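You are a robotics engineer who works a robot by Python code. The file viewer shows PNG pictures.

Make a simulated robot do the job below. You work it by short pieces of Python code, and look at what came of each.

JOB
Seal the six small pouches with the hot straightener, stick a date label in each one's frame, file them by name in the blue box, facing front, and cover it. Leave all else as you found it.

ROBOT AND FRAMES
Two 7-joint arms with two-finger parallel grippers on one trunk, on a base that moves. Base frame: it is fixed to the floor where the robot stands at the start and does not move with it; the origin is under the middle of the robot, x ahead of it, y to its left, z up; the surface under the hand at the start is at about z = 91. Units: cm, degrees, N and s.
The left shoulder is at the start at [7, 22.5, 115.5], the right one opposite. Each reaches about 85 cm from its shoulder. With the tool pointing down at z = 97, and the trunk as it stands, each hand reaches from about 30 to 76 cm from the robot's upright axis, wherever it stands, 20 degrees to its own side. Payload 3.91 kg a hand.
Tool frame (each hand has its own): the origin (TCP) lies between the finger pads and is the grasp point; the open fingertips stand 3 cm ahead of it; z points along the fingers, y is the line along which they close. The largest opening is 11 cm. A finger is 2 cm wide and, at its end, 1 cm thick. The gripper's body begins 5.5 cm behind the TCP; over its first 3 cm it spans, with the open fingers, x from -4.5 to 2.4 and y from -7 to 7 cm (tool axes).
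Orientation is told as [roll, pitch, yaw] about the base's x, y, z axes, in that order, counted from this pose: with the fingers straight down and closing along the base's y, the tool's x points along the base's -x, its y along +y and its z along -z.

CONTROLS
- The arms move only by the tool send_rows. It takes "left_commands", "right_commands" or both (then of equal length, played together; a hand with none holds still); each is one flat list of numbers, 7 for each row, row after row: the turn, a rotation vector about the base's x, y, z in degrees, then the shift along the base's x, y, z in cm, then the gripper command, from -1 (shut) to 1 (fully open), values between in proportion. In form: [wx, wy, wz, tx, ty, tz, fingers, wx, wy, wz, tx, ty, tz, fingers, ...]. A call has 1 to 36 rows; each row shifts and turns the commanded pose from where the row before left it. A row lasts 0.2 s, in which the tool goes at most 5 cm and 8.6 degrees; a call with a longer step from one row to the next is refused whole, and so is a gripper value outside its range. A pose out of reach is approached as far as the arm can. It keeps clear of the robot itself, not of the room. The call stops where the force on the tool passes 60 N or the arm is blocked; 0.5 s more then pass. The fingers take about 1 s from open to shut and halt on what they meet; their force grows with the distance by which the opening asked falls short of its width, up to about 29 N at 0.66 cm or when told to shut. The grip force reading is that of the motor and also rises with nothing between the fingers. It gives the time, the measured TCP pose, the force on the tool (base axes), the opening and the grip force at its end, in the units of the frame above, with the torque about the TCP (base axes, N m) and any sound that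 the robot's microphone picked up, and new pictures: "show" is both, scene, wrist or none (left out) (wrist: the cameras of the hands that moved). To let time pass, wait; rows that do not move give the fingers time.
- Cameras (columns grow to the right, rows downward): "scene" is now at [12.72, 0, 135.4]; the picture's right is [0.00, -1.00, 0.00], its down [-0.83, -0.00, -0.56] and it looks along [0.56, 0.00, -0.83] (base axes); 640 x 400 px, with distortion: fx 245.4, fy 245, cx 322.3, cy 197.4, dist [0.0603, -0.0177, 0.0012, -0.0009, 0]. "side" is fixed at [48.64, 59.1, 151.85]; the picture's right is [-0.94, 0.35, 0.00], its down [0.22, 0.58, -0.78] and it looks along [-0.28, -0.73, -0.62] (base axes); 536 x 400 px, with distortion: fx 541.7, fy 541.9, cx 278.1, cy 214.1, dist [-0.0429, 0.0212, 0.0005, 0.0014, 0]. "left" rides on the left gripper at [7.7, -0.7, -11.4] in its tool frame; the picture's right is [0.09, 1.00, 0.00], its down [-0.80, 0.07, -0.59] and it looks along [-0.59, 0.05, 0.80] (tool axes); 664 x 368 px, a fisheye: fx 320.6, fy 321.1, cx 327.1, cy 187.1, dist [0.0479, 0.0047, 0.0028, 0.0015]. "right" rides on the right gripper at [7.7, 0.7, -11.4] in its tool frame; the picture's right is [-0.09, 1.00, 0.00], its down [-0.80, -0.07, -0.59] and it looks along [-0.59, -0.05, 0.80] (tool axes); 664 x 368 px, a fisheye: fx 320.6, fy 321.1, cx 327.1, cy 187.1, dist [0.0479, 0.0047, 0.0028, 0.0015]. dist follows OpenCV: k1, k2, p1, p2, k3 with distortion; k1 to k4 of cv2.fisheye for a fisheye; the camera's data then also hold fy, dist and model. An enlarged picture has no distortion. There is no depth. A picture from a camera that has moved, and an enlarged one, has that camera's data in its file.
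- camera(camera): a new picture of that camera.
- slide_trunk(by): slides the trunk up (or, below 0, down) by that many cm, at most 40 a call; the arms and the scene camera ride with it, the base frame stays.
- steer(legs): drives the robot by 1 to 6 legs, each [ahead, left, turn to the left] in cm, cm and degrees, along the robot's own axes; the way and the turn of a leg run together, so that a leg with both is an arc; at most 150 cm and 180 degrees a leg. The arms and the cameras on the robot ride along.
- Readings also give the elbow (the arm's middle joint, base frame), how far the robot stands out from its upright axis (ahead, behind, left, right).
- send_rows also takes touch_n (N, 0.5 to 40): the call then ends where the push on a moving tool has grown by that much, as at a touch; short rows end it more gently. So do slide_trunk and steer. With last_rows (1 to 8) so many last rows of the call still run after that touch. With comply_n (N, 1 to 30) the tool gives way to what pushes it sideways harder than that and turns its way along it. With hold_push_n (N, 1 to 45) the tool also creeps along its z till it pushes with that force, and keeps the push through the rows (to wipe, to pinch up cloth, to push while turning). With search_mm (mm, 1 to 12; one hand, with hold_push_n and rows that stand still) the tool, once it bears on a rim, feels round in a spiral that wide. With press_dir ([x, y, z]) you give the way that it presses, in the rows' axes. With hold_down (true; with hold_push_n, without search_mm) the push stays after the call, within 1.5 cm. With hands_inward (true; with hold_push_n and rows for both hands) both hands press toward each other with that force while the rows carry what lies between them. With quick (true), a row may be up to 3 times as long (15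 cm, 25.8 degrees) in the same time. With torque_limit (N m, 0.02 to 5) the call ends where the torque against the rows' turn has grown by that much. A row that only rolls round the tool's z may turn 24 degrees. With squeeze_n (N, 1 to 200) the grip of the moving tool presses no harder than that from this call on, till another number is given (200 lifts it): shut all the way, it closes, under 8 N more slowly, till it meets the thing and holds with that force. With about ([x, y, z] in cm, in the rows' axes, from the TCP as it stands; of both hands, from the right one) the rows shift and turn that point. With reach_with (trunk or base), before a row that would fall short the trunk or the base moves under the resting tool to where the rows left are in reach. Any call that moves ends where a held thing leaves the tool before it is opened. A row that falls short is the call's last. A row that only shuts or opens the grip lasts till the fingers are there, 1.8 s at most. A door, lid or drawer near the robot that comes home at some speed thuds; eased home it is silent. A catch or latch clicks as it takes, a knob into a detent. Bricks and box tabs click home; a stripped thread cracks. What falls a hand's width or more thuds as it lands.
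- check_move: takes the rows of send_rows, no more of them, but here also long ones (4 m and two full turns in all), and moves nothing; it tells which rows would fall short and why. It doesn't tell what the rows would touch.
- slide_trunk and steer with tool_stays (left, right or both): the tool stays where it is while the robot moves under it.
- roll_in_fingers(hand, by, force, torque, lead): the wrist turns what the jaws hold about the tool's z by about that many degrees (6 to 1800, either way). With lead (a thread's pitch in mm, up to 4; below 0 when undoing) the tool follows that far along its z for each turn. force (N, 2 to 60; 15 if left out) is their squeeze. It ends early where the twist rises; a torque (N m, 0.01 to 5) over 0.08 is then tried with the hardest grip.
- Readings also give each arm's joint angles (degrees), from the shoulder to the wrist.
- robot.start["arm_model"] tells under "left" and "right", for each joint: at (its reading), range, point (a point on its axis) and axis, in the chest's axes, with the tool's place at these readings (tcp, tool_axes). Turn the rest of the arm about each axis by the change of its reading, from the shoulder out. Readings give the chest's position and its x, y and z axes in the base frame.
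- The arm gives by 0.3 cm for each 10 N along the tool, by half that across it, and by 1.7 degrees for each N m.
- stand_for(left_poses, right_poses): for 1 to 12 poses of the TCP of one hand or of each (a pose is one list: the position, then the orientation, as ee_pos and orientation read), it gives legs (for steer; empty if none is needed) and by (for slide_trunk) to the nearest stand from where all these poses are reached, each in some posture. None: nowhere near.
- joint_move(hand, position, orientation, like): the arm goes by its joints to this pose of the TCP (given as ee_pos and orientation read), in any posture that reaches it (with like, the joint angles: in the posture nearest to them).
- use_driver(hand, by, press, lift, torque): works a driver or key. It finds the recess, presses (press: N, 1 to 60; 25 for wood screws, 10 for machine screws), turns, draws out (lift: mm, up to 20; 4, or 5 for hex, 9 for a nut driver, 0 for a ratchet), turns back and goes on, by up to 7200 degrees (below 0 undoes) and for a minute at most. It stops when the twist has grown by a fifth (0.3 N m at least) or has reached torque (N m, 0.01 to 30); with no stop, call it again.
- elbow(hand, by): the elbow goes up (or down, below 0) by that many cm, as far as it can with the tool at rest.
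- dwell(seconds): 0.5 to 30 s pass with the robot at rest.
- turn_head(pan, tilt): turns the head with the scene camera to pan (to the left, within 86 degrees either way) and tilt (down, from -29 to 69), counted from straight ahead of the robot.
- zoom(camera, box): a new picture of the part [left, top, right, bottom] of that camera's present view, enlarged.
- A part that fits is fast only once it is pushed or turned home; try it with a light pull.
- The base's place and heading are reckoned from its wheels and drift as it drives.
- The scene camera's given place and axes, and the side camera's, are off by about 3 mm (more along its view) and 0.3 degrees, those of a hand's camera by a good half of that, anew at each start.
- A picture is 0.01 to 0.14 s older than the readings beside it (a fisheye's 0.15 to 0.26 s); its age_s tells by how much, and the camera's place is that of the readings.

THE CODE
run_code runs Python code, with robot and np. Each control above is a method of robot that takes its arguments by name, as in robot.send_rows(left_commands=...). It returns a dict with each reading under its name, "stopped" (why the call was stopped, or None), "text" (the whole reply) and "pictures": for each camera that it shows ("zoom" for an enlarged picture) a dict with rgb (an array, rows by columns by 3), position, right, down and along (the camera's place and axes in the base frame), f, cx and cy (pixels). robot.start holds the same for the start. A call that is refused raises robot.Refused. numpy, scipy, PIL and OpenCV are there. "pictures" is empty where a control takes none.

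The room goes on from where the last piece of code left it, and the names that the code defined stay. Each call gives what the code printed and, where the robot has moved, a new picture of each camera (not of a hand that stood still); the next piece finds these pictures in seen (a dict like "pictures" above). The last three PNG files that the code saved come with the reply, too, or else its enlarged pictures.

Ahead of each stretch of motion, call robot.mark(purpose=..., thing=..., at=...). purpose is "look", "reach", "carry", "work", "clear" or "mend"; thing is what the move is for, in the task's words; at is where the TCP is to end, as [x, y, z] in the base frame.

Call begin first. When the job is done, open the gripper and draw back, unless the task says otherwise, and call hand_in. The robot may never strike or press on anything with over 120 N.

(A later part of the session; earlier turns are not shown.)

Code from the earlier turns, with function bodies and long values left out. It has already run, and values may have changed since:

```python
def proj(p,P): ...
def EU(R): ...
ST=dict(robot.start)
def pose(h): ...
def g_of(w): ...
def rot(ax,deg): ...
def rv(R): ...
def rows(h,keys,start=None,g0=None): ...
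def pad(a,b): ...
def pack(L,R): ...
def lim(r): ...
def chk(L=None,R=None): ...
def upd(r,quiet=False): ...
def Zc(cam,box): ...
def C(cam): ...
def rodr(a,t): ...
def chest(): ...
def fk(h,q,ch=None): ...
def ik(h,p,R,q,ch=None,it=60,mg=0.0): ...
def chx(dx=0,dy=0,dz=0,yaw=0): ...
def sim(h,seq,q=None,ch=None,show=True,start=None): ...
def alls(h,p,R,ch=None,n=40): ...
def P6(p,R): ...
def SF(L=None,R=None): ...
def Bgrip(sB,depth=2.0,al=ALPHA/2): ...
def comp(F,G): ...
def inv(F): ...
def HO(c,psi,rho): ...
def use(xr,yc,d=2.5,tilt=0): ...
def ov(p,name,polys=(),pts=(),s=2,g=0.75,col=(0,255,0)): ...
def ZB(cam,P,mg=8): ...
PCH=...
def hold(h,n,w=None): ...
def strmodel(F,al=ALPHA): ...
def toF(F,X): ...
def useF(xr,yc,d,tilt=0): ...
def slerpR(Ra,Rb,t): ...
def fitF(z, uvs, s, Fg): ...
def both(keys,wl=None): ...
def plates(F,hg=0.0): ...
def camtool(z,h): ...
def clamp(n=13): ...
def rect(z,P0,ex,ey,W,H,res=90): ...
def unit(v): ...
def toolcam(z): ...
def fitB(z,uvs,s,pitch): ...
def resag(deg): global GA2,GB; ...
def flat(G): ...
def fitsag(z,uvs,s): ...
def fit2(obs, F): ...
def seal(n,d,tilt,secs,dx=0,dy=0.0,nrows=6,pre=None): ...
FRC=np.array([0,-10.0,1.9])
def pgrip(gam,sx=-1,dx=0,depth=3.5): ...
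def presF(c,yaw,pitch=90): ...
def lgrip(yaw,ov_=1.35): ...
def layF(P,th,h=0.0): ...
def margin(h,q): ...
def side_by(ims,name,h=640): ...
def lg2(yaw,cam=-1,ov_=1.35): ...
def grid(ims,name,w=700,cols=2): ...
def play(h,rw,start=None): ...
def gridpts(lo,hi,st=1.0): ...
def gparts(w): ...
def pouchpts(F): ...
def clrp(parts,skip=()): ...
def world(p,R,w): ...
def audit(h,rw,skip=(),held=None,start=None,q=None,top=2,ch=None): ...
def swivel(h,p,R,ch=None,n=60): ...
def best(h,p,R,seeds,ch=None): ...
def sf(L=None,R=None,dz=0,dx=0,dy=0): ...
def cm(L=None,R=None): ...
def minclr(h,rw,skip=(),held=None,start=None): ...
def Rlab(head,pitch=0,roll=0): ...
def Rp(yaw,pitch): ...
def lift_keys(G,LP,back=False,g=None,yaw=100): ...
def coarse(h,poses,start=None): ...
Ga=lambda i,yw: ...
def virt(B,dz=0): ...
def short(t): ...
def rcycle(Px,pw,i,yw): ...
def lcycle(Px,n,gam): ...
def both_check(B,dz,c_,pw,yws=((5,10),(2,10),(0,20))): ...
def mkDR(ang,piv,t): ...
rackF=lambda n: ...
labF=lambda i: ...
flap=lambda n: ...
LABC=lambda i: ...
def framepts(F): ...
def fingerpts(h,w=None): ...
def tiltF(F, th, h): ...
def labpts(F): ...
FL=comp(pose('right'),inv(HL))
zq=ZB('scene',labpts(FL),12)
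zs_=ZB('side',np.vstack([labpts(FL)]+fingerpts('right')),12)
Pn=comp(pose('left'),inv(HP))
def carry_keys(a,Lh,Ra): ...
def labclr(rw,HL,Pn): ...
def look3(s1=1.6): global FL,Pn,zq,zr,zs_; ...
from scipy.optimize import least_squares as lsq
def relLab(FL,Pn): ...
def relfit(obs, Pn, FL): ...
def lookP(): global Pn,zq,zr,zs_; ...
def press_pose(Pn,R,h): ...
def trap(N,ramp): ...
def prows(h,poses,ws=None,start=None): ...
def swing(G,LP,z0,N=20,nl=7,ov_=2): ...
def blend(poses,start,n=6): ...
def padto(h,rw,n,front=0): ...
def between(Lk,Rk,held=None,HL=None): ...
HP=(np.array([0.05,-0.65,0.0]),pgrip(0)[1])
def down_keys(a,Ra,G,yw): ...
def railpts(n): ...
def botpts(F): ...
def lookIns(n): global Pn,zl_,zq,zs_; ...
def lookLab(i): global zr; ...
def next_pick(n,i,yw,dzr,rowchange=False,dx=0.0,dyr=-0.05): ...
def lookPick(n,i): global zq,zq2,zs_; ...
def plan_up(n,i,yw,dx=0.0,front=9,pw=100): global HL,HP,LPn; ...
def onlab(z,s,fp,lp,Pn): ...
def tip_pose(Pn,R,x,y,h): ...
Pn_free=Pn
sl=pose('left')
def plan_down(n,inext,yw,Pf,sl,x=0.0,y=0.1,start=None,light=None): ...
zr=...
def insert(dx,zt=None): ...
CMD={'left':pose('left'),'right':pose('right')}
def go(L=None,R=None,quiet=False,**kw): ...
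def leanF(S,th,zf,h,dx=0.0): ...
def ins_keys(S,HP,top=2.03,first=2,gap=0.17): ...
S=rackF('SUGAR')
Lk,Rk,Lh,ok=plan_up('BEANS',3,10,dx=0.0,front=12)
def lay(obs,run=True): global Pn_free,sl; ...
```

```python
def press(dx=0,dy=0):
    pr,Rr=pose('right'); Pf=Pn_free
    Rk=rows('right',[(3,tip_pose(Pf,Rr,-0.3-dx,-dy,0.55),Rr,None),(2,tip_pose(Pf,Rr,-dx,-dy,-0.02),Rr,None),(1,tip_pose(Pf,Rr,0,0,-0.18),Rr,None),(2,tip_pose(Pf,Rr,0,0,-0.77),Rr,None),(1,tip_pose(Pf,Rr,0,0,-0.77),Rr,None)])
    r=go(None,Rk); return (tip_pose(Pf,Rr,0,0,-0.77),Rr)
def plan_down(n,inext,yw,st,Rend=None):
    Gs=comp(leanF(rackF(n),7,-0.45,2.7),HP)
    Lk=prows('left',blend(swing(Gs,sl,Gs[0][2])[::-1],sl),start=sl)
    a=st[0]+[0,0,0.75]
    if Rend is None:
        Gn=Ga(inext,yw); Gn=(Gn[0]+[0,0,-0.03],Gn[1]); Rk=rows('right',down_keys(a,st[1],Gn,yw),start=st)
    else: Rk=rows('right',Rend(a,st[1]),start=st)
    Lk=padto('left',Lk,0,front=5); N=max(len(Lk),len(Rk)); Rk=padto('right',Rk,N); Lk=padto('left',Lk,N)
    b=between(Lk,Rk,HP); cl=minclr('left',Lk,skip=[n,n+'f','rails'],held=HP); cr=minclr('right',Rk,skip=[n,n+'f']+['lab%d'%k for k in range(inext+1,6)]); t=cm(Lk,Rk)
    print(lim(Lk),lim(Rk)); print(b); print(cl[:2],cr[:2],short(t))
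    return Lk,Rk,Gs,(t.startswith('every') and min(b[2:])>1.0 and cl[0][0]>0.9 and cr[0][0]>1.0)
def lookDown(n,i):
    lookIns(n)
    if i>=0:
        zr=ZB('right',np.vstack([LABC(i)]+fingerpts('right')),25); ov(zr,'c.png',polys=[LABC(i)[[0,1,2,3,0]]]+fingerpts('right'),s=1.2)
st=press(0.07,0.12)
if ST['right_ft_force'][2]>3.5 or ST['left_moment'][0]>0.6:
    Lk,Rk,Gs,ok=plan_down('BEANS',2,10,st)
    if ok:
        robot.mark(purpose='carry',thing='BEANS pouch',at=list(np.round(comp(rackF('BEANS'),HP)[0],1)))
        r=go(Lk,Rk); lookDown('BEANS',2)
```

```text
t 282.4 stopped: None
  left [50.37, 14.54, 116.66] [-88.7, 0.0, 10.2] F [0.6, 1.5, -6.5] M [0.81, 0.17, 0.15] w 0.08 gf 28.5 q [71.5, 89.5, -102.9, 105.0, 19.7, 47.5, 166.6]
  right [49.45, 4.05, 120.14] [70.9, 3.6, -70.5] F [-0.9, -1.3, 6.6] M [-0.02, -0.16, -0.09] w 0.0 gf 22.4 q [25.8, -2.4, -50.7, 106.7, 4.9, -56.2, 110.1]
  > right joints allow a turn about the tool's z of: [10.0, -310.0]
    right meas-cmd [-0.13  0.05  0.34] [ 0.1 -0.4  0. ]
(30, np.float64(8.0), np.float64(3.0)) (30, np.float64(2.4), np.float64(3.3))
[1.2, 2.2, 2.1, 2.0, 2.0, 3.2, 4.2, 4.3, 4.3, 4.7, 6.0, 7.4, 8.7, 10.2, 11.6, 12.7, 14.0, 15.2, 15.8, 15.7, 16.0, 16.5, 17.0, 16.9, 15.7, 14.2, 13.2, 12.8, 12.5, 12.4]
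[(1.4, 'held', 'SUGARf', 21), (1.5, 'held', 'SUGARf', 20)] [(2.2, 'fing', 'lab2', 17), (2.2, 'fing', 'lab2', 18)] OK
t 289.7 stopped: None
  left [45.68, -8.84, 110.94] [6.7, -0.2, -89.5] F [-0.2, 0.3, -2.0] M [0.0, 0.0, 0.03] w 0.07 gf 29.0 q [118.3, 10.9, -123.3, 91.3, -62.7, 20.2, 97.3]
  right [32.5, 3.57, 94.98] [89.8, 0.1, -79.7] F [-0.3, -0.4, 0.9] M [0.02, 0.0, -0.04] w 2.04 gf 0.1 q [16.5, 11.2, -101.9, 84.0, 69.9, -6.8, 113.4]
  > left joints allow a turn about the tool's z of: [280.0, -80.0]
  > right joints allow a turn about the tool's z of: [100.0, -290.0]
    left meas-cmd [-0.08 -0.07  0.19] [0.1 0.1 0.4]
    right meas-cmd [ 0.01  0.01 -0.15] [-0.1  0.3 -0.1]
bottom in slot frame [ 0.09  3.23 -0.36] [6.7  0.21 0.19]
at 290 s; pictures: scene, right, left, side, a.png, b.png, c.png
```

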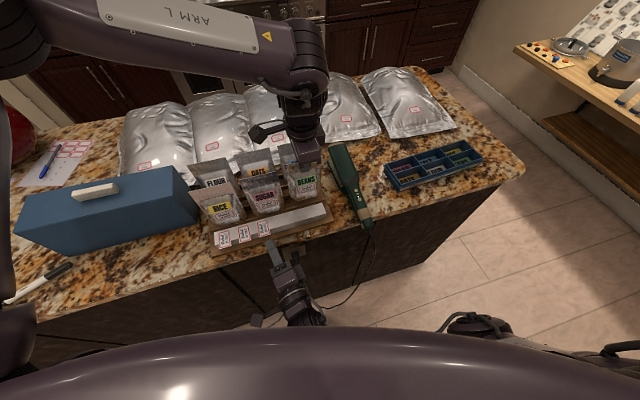

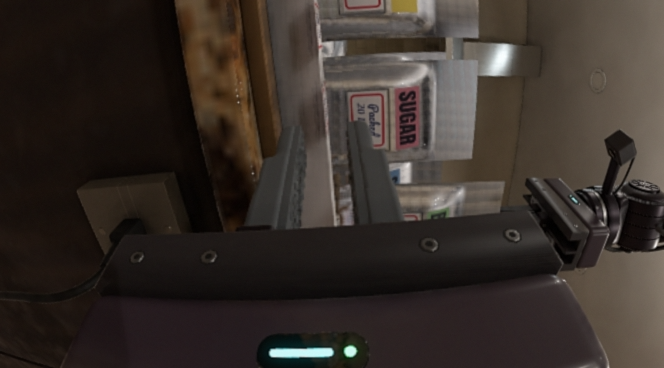

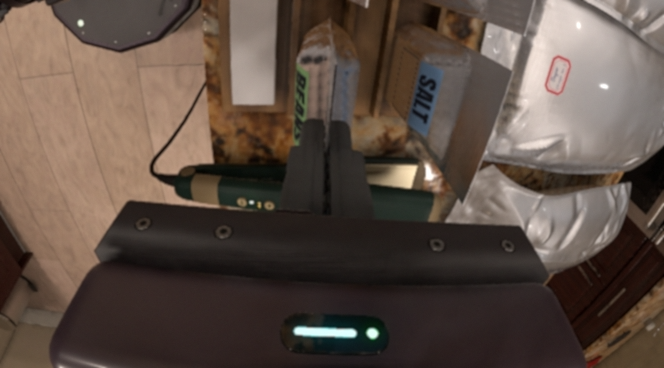

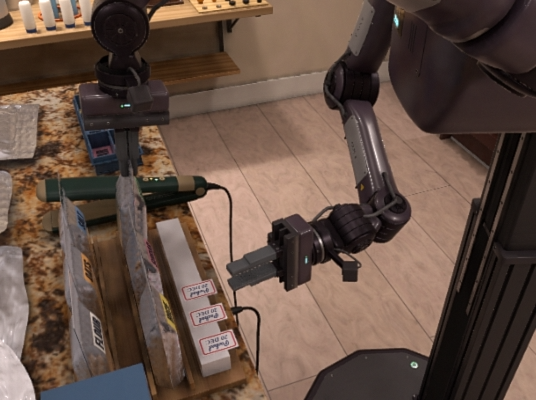

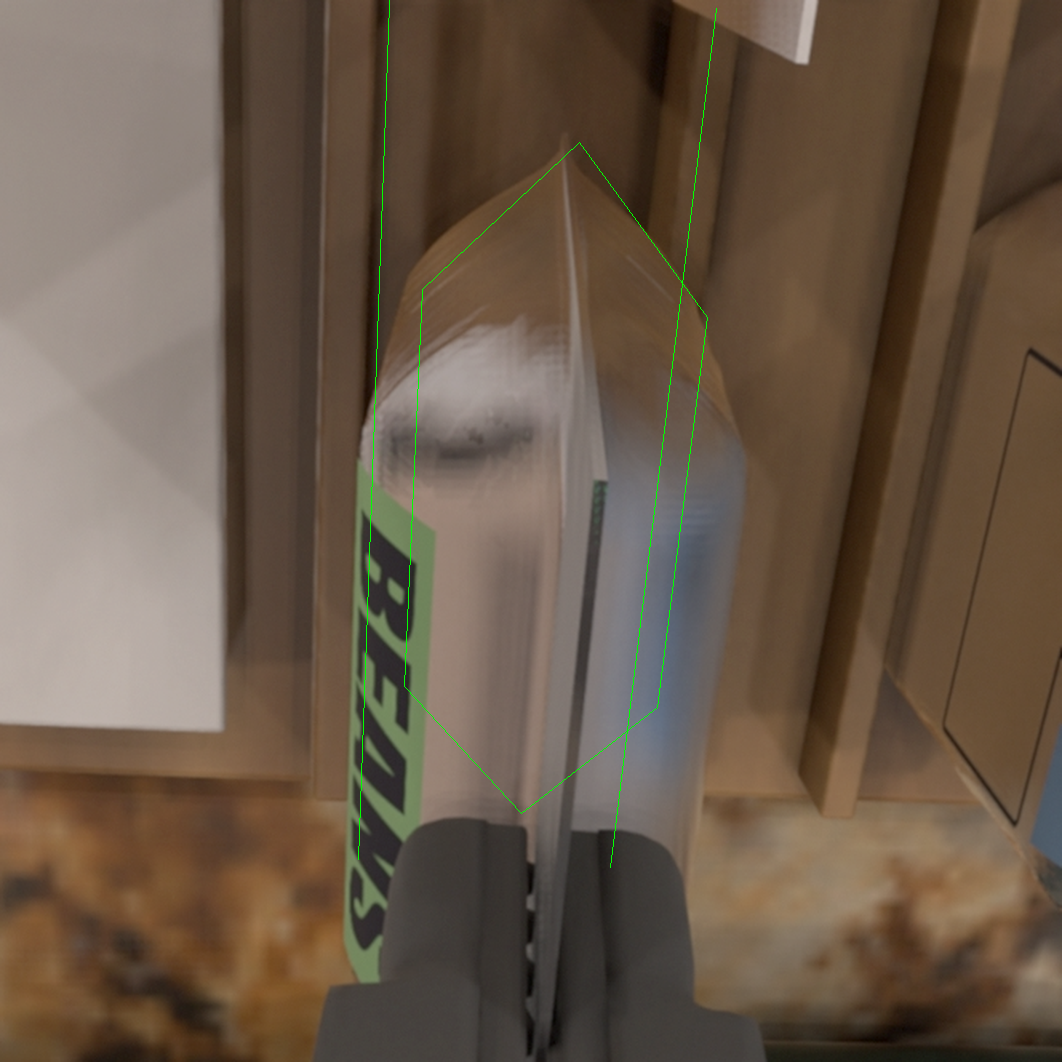

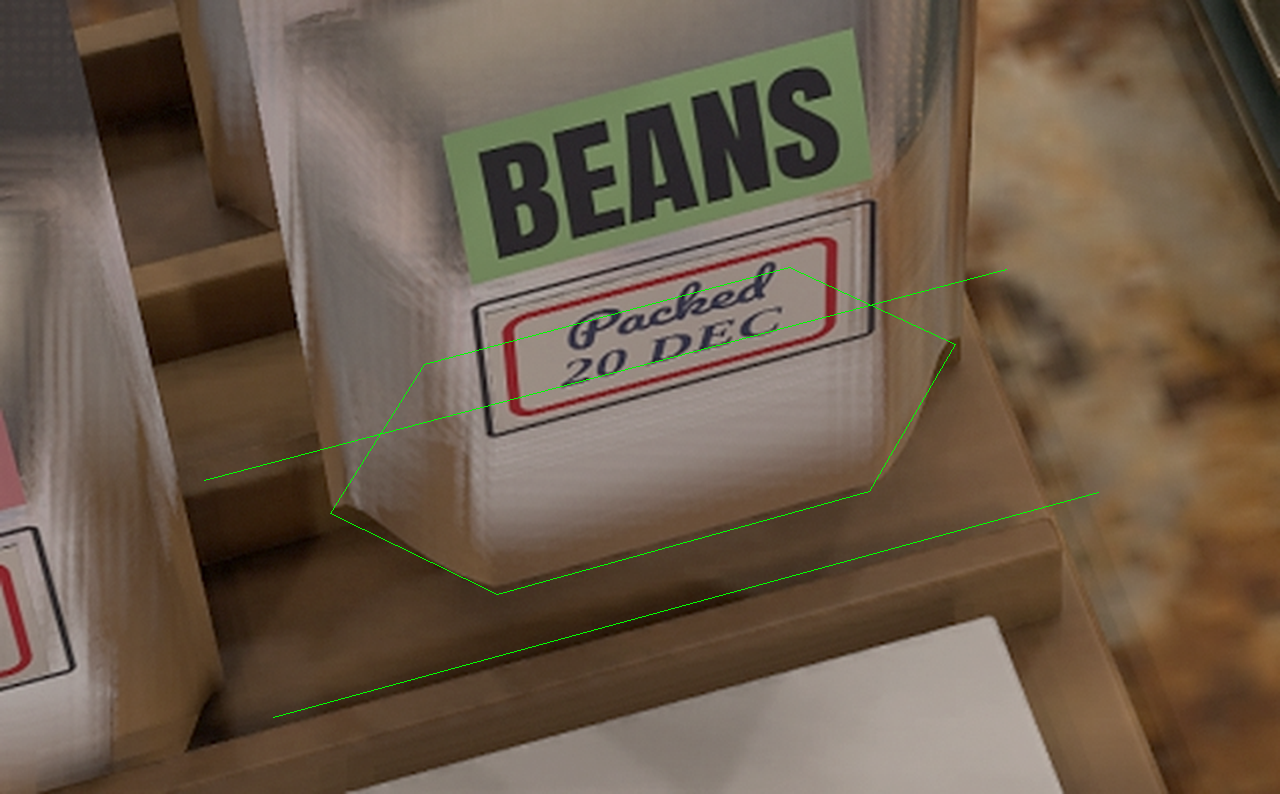

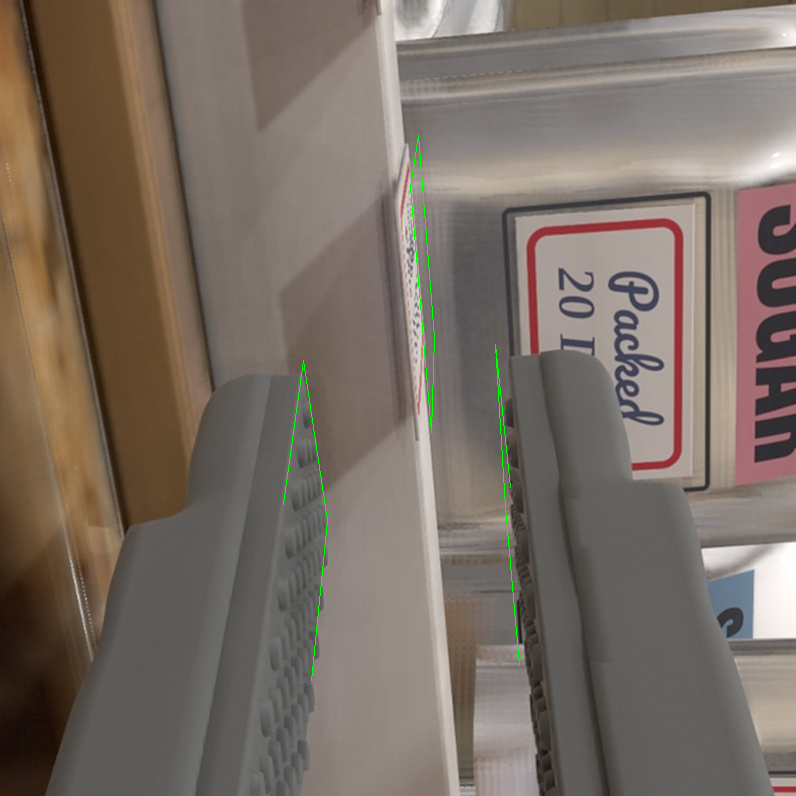

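```python
def est(h):
    p,R=pose(h); return (0.5*(p+CMD[h][0]),slerpR(R,CMD[h][1],0.5))
def seat(n):
    Lk=rows('left',ins_keys(rackF(n),HP,first=2),start=est('left'))
    r=go(Lk,None,touch_n=5)
    X=comp(inv(rackF(n)),comp(pose('left'),inv(HP))); print('seat',X[0]); return X[0][1]<0.45
if seat('BEANS'):
    Lk,Rk,G=next_pick('SALT',2,10,0.05,rowchange=True,dx=0.0,dyr=0.0)
    t=cm(Lk,Rk); cl=minclr('left',Lk[:-1],skip=['BEANS','SALT']); print(short(t),between(Lk,Rk),[c for c in cl][:12])
    if t.startswith('every') and cl[0][0]>0.55:
        robot.mark(purpose='reach',thing='SALT pouch',at=list(np.round(G[0],1)))
        r=go(Lk,Rk); lookPick('SALT',2)
else: lookIns('BEANS')
```

```text
t 291.6 stopped: stopped in row 6 (left hand): the force on the tool changed by as much as was asked; the commanded pose now lies on the row's line, as far along as the tool got
  left [45.08, -8.72, 109.66] [5.4, 0.2, -89.7] F [0.4, 0.6, 0.1] M [0.05, -0.06, -0.02] w 0.07 gf 28.7 q [116.6, 10.8, -123.2, 91.1, -62.6, 20.0, 97.1]
  right [32.49, 3.6, 94.99] [89.8, 0.1, -79.7] F [0.6, -0.7, 0.8] M [0.0, 0.03, 0.03] w 2.04 gf 0.0 q [16.5, 11.2, -101.9, 84.1, 69.8, -6.8, 113.4]
  > left joints allow a turn about the tool's z of: [280.0, -80.0]
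  > stopped in row 6 (left hand): the force on the tool changed by as much as was asked; the commanded pose now lies on the row's line, as far along as the tool got
seat [-0.08  1.84  2.13]
bottom in slot frame [-0.14  1.91  0.6 ] [ 5.4  -0.01 -0.2 ]
at 292 s; pictures: scene, left, side, a.png, b.png, c.png
```

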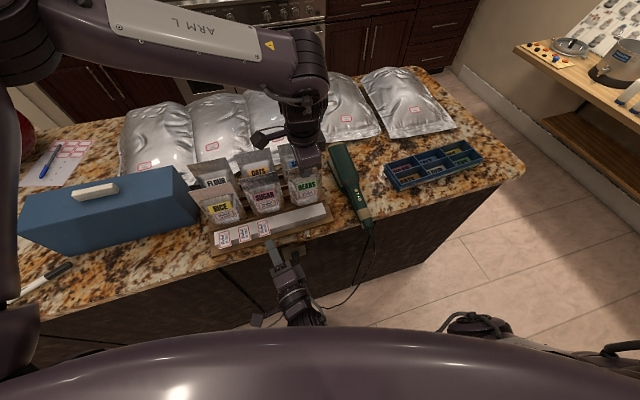

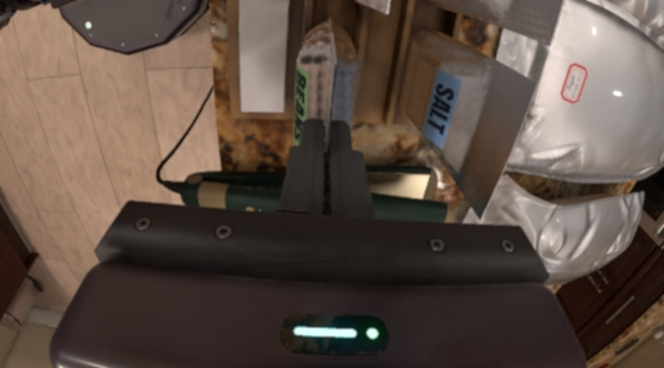

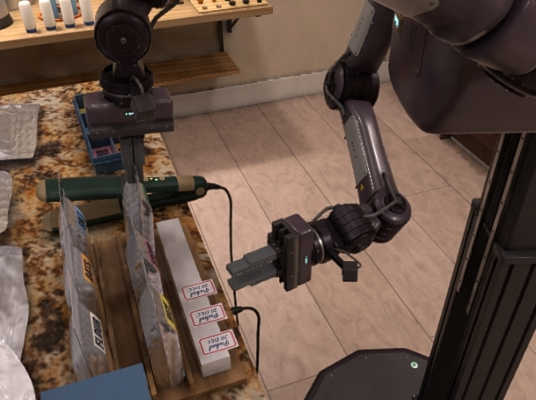

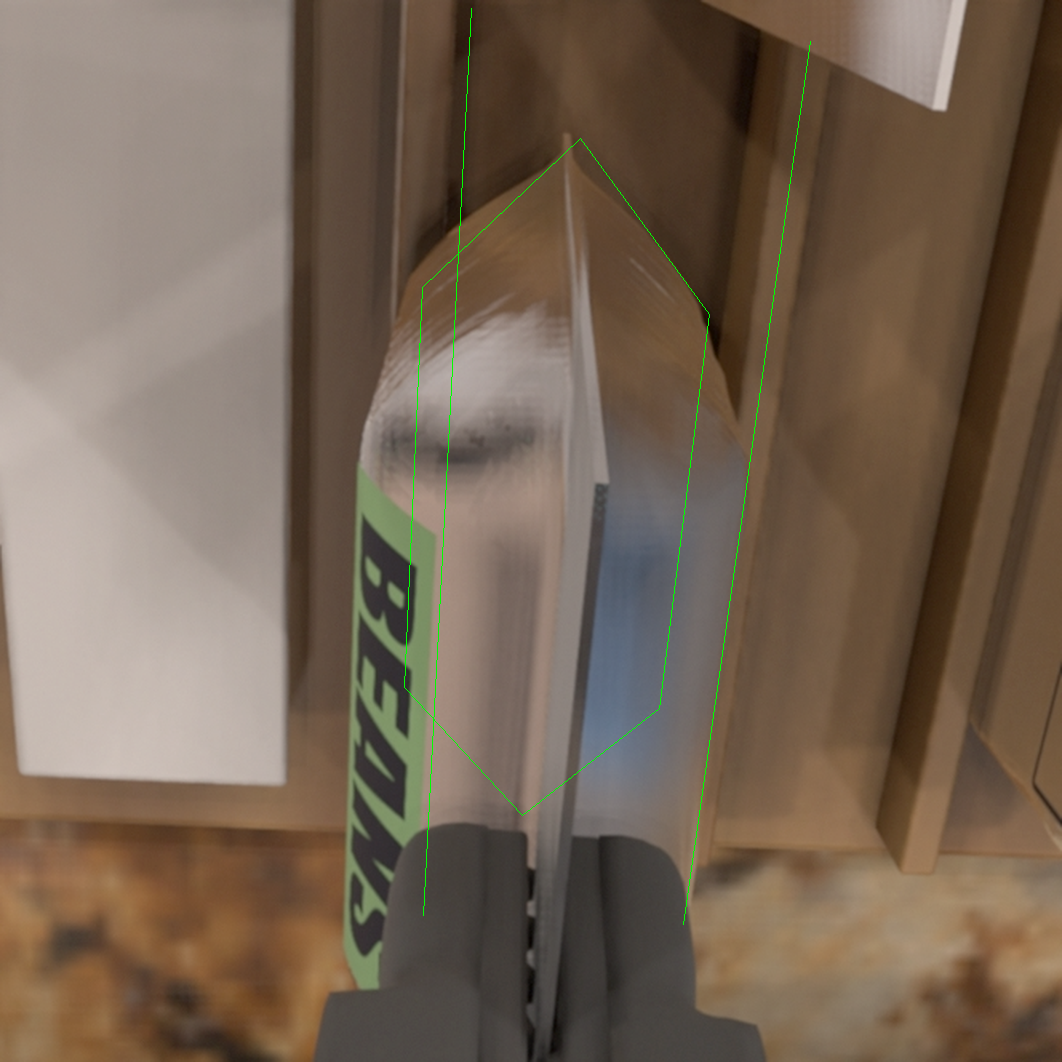

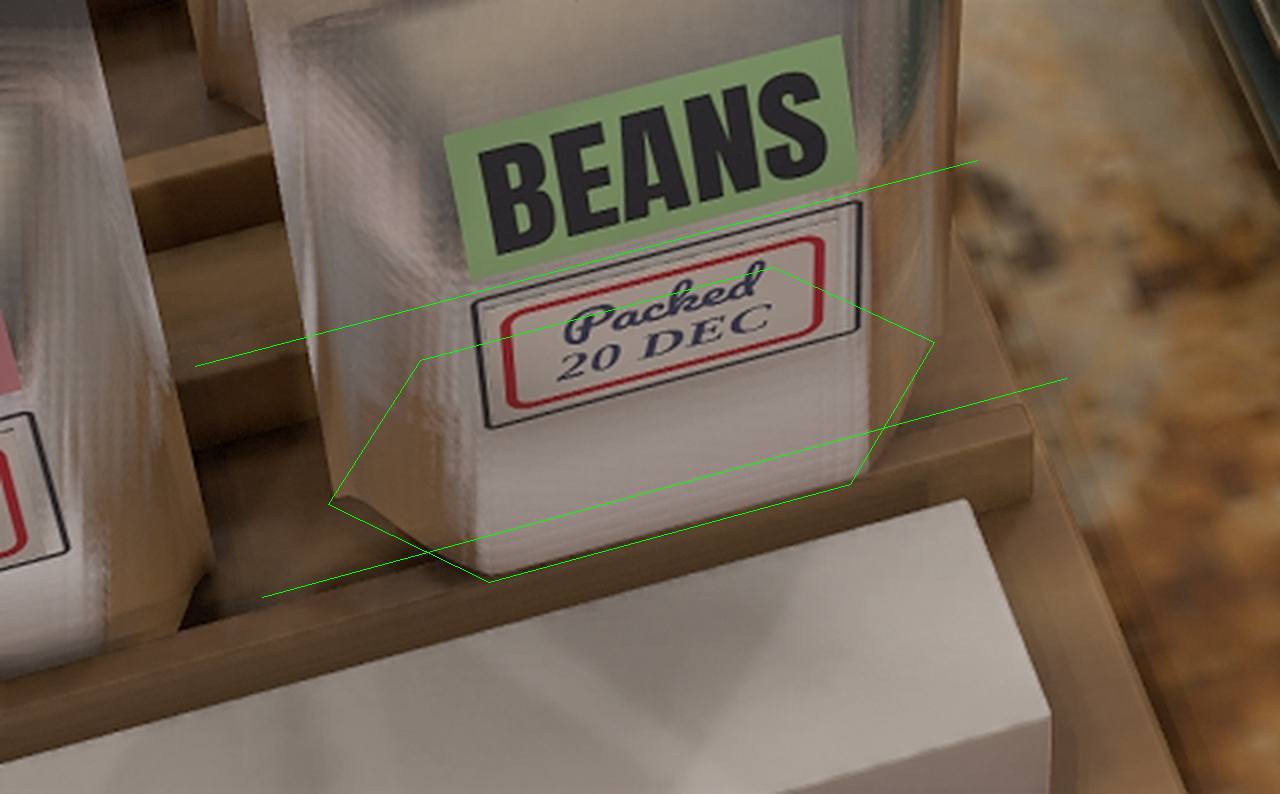

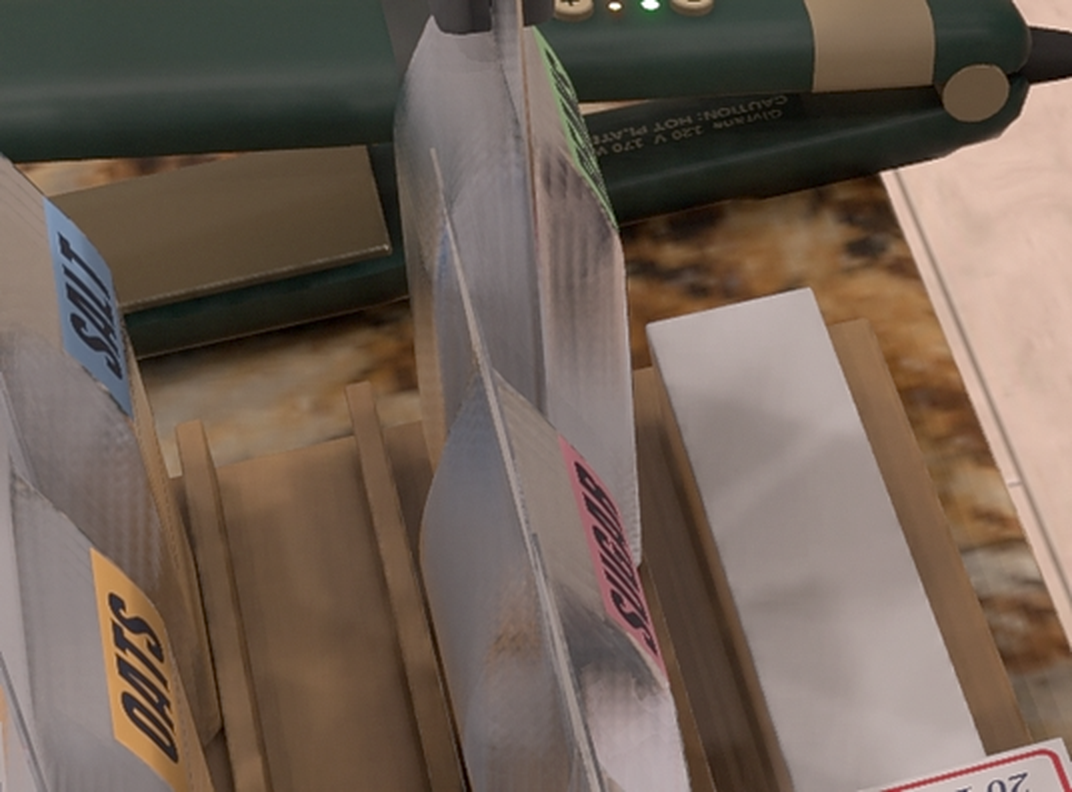

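```python
def ins_keys(S,HP,top=1.8,first=3,gap=0.17):
    K=[(first,11,-0.45,top-0.38),(2,10,gap+0.13,top-0.42),(2,5,gap-0.02,top-1.1),(2,0,0.0,-0.1)]
    return [(n,*comp(leanF(S,th,zf,h),HP),None) for n,th,zf,h in K]
def after_seat(n,nn,i,yw,dzr,rowchange=False,dyr=0.0):
    X=comp(inv(rackF(n)),comp(pose('left'),inv(HP))); print('seat',X[0])
    if X[0][1]>0.45: lookIns(n); return
    Lk,Rk,G=next_pick(nn,i,yw,dzr,rowchange=rowchange,dx=0.0,dyr=dyr)
    t=cm(Lk,Rk); cl=minclr('left',Lk[:-1],skip=[n,nn]); print(short(t),between(Lk,Rk),[c for c in cl][:8])
    if t.startswith('every') and cl[0][0]>0.55:
        robot.mark(purpose='reach',thing=nn+' pouch',at=list(np.round(G[0],1)))
        r=go(Lk,Rk); lookPick(nn,i)
S=rackF('BEANS')
Lk=rows('left',[(3,*comp(leanF(S,11,-0.45,2.15),HP),None)]+ins_keys(S,HP,first=2))
robot.mark(purpose='mend',thing='BEANS pouch',at=list(np.round(comp(S,HP)[0],1)))
print(lim(Lk),short(cm(Lk,None)))
r=go(Lk,None,touch_n=5)
after_seat('BEANS','SALT',2,10,0.05,rowchange=True)
```

```text
(11, np.float64(2.9), np.float64(1.1)) OK
t 294.8 stopped: None
  left [47.2, -9.03, 107.9] [-0.5, 0.0, -89.6] F [0.8, -0.2, 2.2] M [0.09, -0.04, -0.01] w 0.07 gf 28.8 q [112.2, 9.3, -125.0, 81.3, -62.1, 26.5, 90.1]
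  right [32.46, 3.55, 95.0] [89.8, 0.1, -79.7] F [0.1, 0.0, 0.7] M [0.01, -0.02, -0.03] w 2.04 gf 0.1 q [16.5, 11.2, -101.9, 84.1, 69.9, -6.8, 113.4]
  > left joints allow a turn about the tool's z of: [280.0, -90.0]
    left meas-cmd [ 0.03 -0.24  0.18] [-0.   0.5  0.1]
seat [ 0.24  0.08 -0.03]
OK [16.5, 17.5, 19.2, 20.2, 20.8, 21.9, 23.2, 23.6, 22.9, 21.7, 20.6, 20.1, 21.1] [(0.8, 'fing', 'SALTf', 10), (0.9, 'fing', 'SALTf', 11), (0.9, 'fing', 'SALTf', 12), (1.0, 'fing', 'BEANSf', 2), (1.2, 'fing', 'BEANSf', 1), (1.2, 'fing', 'BEANSf', 3), (1.2, 'fing', 'SALTf', 9), (1.9, 'fing', 'SALTf', 8)]
t 299.0 stopped: None
  left [55.54, -8.44, 107.18] [0.0, -0.3, -89.7] F [0.7, 1.1, 0.4] M [-0.04, -0.08, 0.04] w 0.08 gf 29.3 q [106.4, 3.2, -129.8, 57.9, -63.8, 33.9, 75.3]
  right [35.97, 4.52, 95.08] [90.0, -0.2, -80.0] F [-0.2, -0.4, -0.1] M [0.0, 0.02, 0.01] w 0.03 gf 26.2 q [18.0, 7.5, -98.8, 78.9, 66.1, -7.5, 115.5]
  > left joints allow a turn about the tool's z of: [260.0, -110.0]
  > right joints allow a turn about the tool's z of: [90.0, -300.0]
    left meas-cmd [ 0.02 -0.04 -0.29] [-0.3  0.5  0.1]
    right meas-cmd [-0.06  0.15 -0.1 ] [-0.3  0.2 -0.4]
at 299 s; pictures: scene, right, left, side, a.png, b.png
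```

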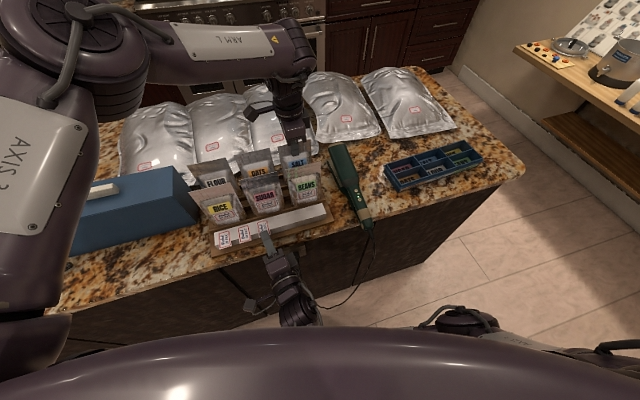

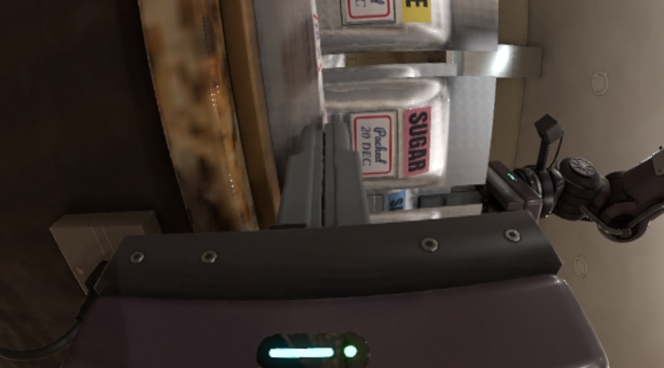

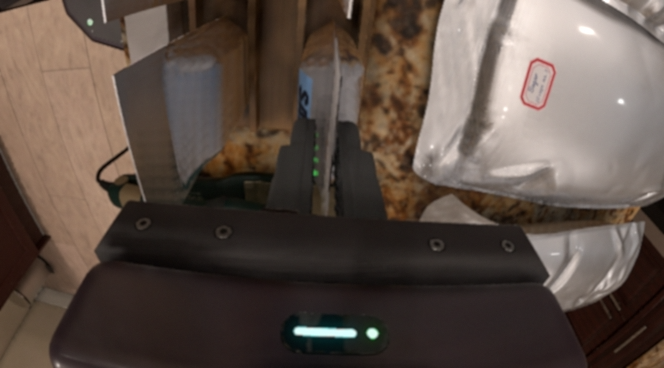

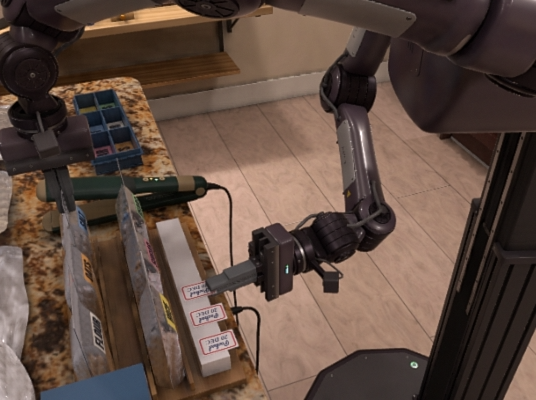

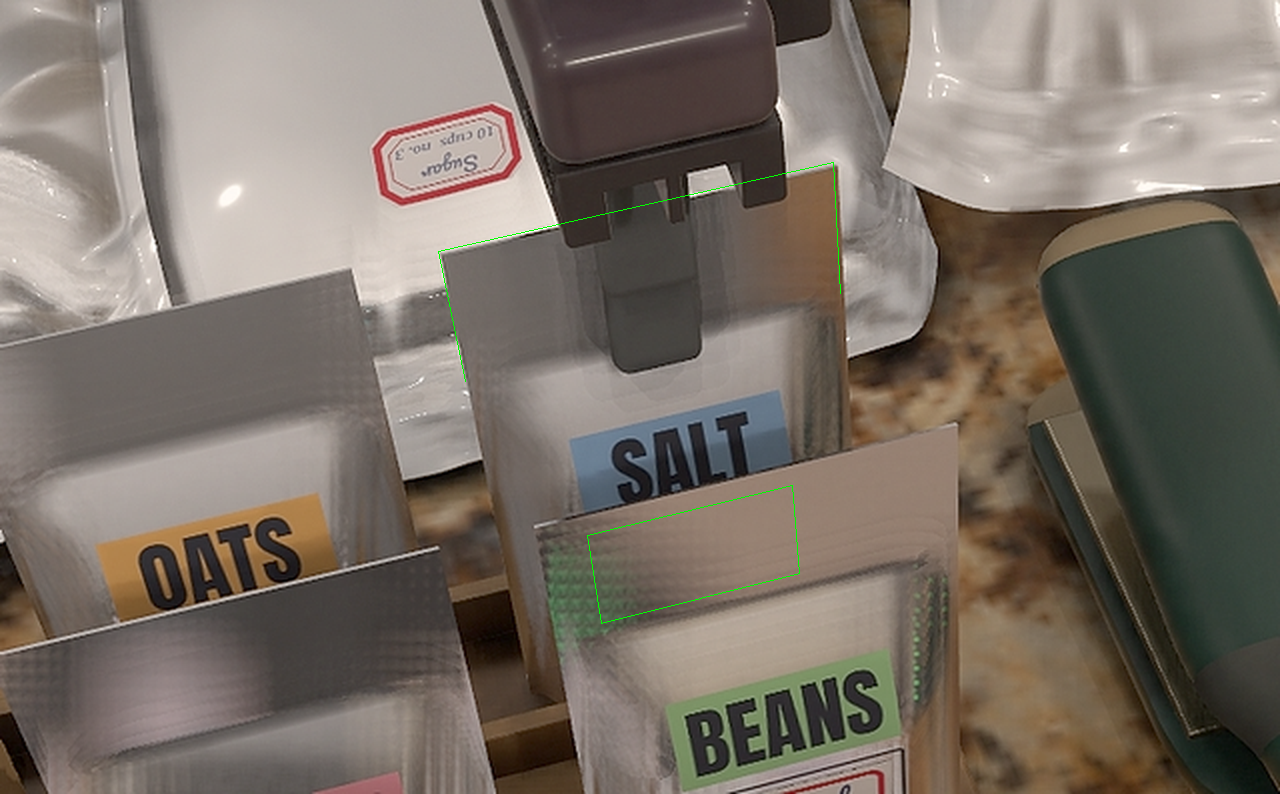

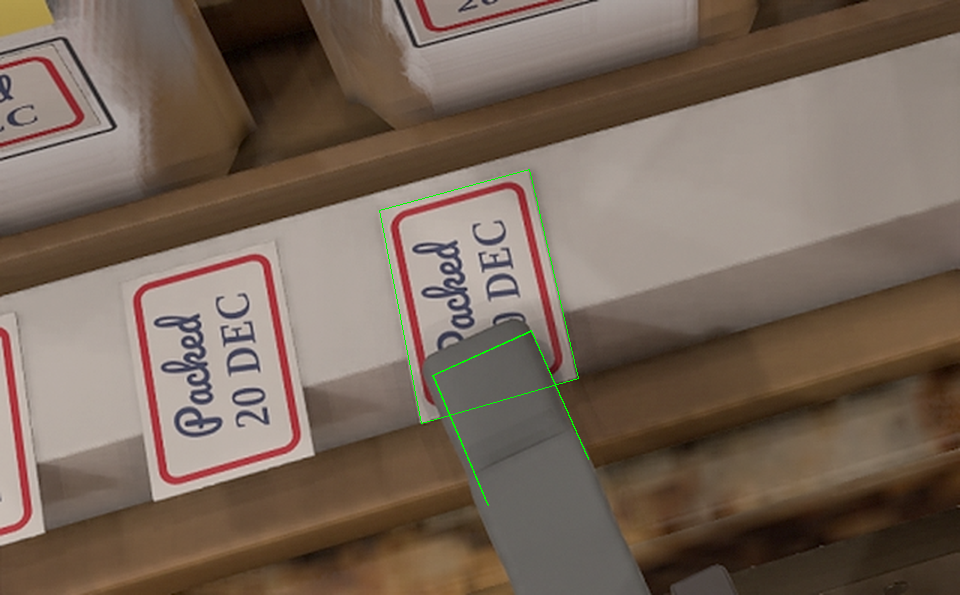

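```python
Lk,Rk,Lh,ok=plan_up('SALT',2,10,dx=0.0,front=12)
if ok:
    robot.mark(purpose='carry',thing='date label',at=list(np.round(Lh[0],1)))
    r=go(Lk,Rk); look3(); print(relLab(FL,Pn))
```

```text
HP [-0.2  -1.07  0.  ] HL [-4.21 -0.36  0.  ] (34, np.float64(7.8), np.float64(3.7)) (34, np.float64(2.3), np.float64(3.3))
[13.3, 13.3, 14.0, 15.5, 17.7, 19.4, 19.8, 19.2, 18.8, 18.5, 18.4, 18.1, 17.9, 17.5, 17.3, 16.7, 16.0, 15.3, 13.6, 11.3, 8.9, 6.7, 4.5, 3.1, 2.5, 2.1, 2.3, 2.3, 2.2, 2.2, 2.1, 1.9, 1.2, 0.8]
[(1.6, 'held', 'OATS', 1), (1.6, 'held', 'OATS', 2)] [(2.4, 'fing', 'bar', 1), (4.4, 'fing', 'bar', 2)] OK
t 307.2 stopped: None
  left [50.15, 13.73, 117.06] [-89.8, -0.1, 9.6] F [-0.9, 0.3, -2.1] M [0.24, 0.02, 0.02] w 0.08 gf 29.4 q [54.6, 88.6, -85.7, 105.2, 20.3, 47.2, 166.7]
  right [48.38, 3.76, 122.02] [70.6, 3.6, -70.5] F [-0.2, -0.7, 0.0] M [-0.01, -0.03, 0.01] w 0.03 gf 26.0 q [27.8, -1.3, -51.0, 109.9, 2.6, -60.2, 113.7]
  > left joints allow a turn about the tool's z of: [340.0, 0.0]
  > right joints allow a turn about the tool's z of: [20.0, -320.0]
    left meas-cmd [-0.08 -0.07 -0.33] [-0.3 -0.1 -0.1]
    right meas-cmd [ 0.01 -0.08 -0.14] [-0.1 -0.1 -0.2]
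(array([ 2.62, -0.18,  0.86]), array([-0.04, 19.82,  0.48]))
at 307 s; pictures: scene, right, left, side, a.png, b.png, c.png
```

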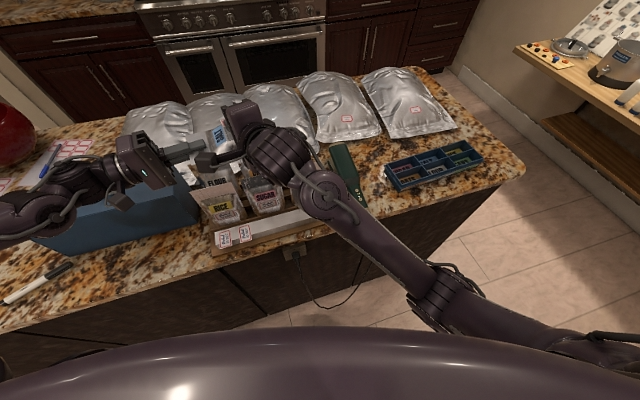

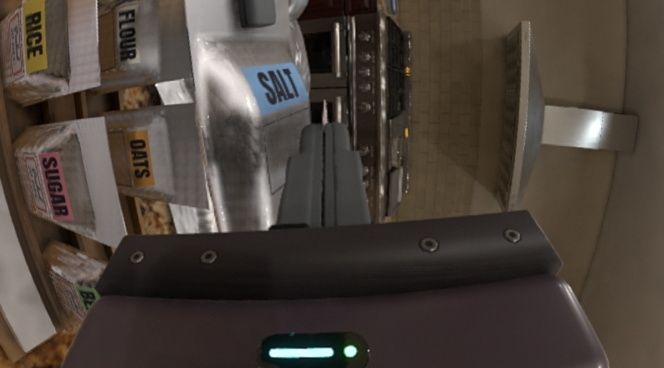

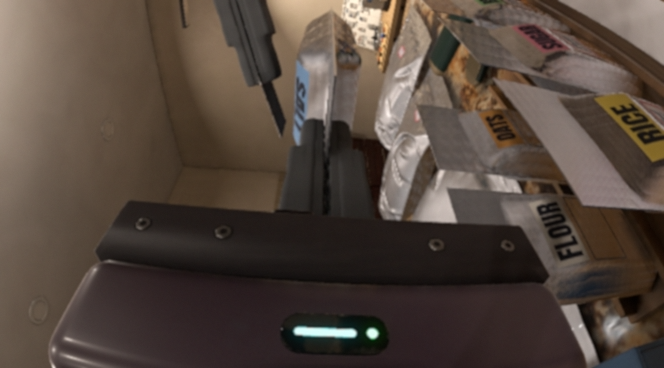

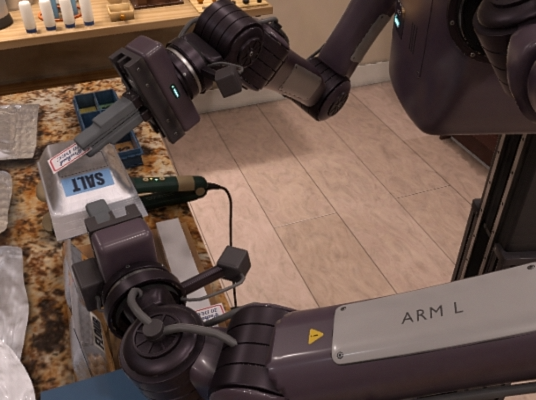

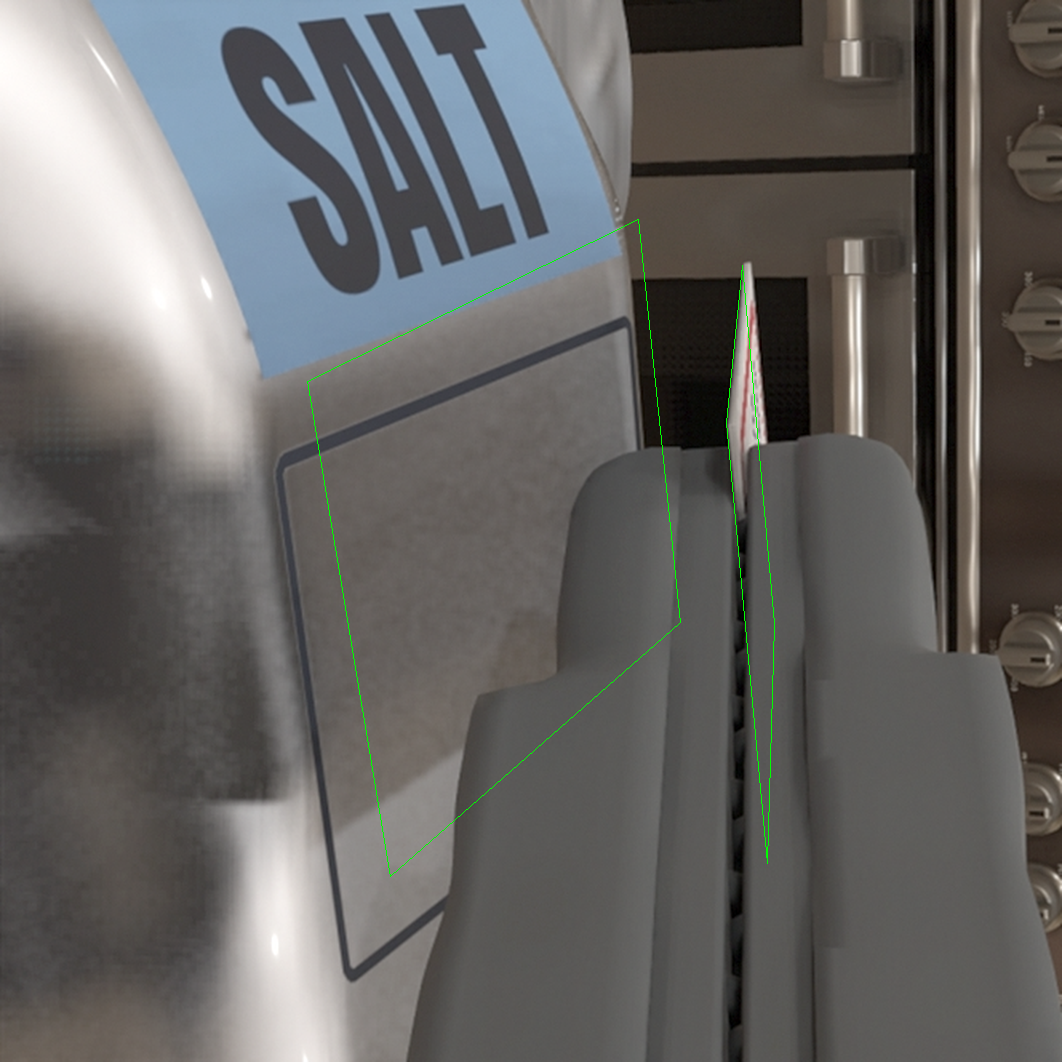

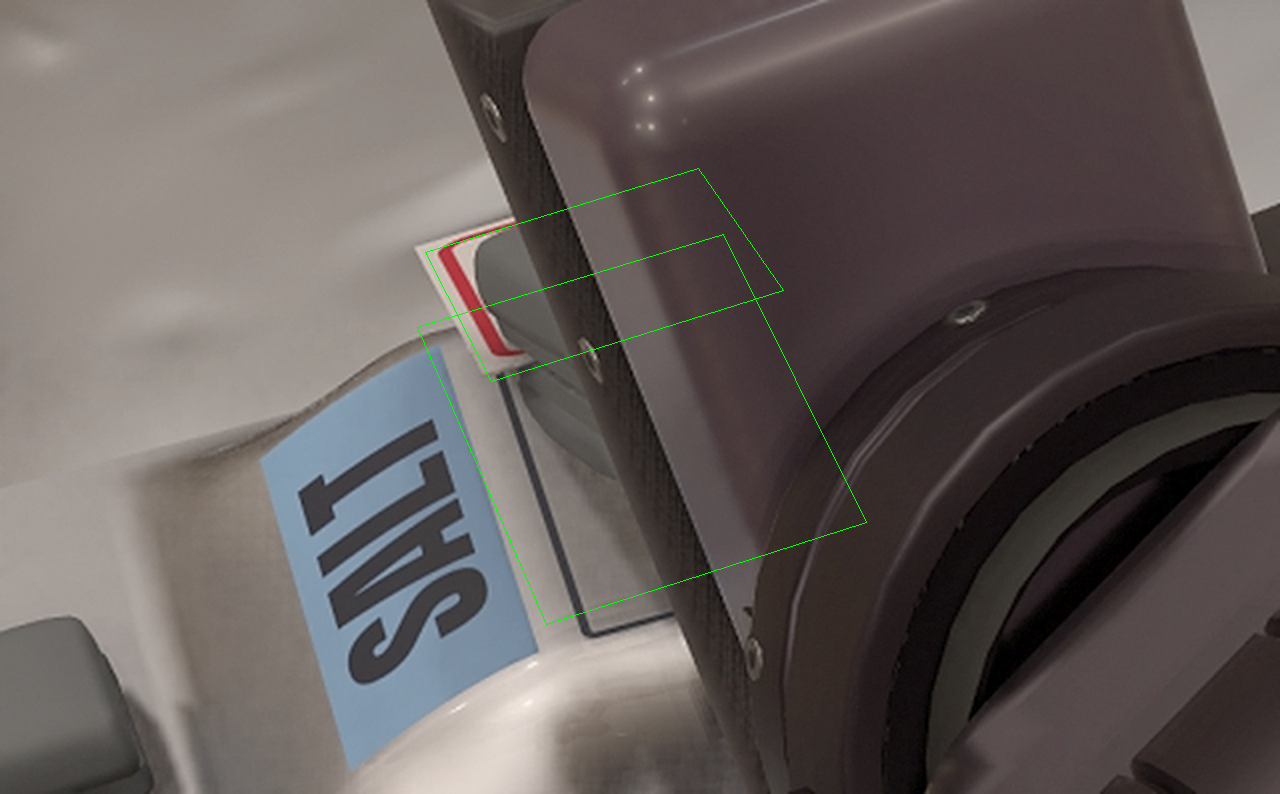

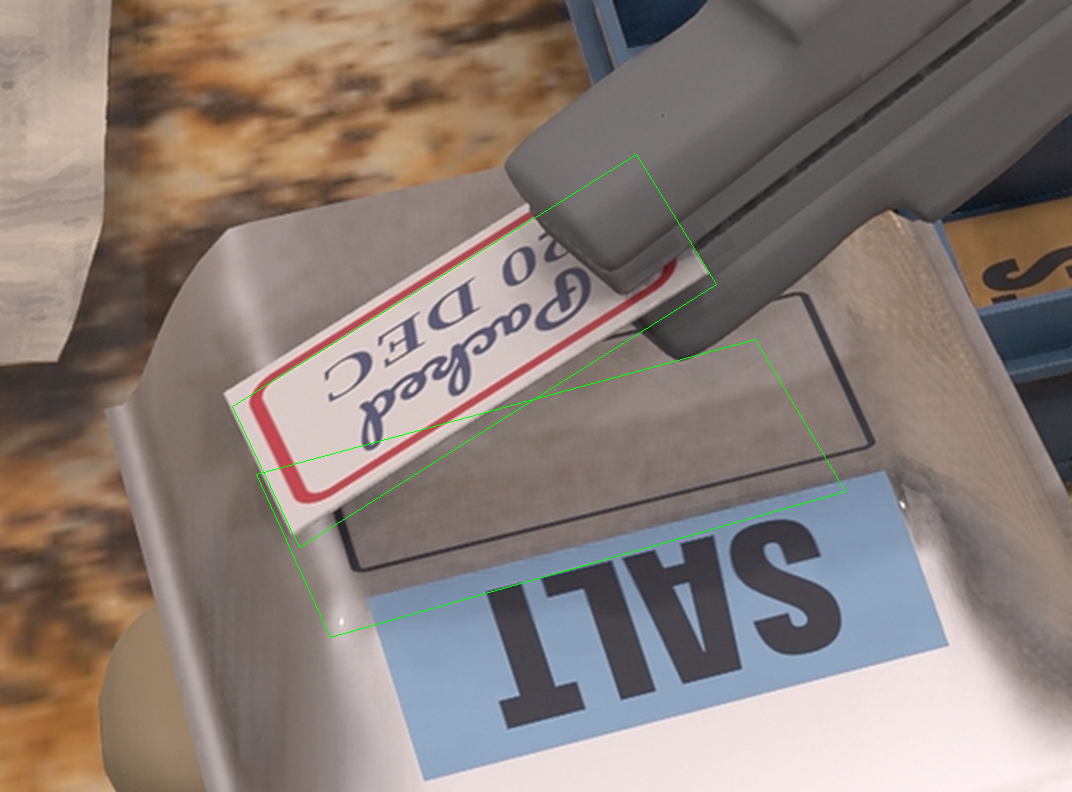

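```python
def fitP(obs,Pn,FL):
    def mk(x):
        R=rot([0,0,1],x[3]); return comp(Pn,(FRC+x[:3]-R@FRC,R))
    def res(x):
        P_=mk(x); out=[]
        for j,(z,s,fp,lp) in enumerate(obs):
            sh=x[4+2*j:6+2*j]; d=np.linalg.norm(z['position']-Pn[0]-Pn[1]@FRC)/z['f']
            for k,uv in fp.items(): out+=list((np.ravel(proj(z,framepts(P_)[k]))[:2]+sh-np.array(uv)/s)*d)
            for k,uv in lp.items(): out+=list((np.ravel(proj(z,labpts(FL)[k]+0.05*FL[1][:,2]))[:2]+sh-np.array(uv)/s)*d)
        return np.array(out)
    o=lsq(res,np.zeros(4+2*len(obs))); return o.x[:4],np.abs(o.fun).max(),mk(o.x)
obsS=[(zr,1.6,{0:(280,468),1:(627,320),3:(351,978)},{1:(747,263)}),(zq,2,{0:(590,634)},{1:(413,247),0:(487,375)}),(zs_,2,{0:(873,442),1:(356,571),3:(805,294)},{1:(294,535),2:(224,393),0:(712,272)})]
x_,e_,Pfit=fitP(obsS,Pn,FL); print(x_,e_)
HPn=comp(inv(Pfit),pose('left')); print(HPn[0],rv(HPn[1]@pgrip(0)[1].T))
za=ZB('scene',np.vstack([flap('RICE'),flap('BEANS'),botpts(rackF('BEANS')),botpts(rackF('RICE'))]),8); ov(za,'a.png',polys=[flap(n) for n in PCH if n!='SALT'],s=2)
zb=ZB('left',np.vstack([flap(n) for n in PCH]),10); ov(zb,'b.png',polys=[flap(n) for n in PCH if n!='SALT'],s=1.6)
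zc=ZB('scene',Pfit[0]+np.array([[-4.6,0,0],[4.6,0,0],[4.6,-8,0],[-4.6,-8,0]])@Pfit[1].T,8); ov(zc,'c.png',polys=[Pfit[0]+np.array([[-4.58,-4,0],[-4.58,0,0],[4.58,0,0],[4.58,-4,0]])@Pfit[1].T]+fingerpts('left'),s=2)
```

```text
[-0.59 -0.57  0.06 -3.58] 0.050164347970692545
[-0.21 -0.49 -0.06] [0.   0.   3.58]
at 307 s; pictures: a.png, b.png, c.png
```

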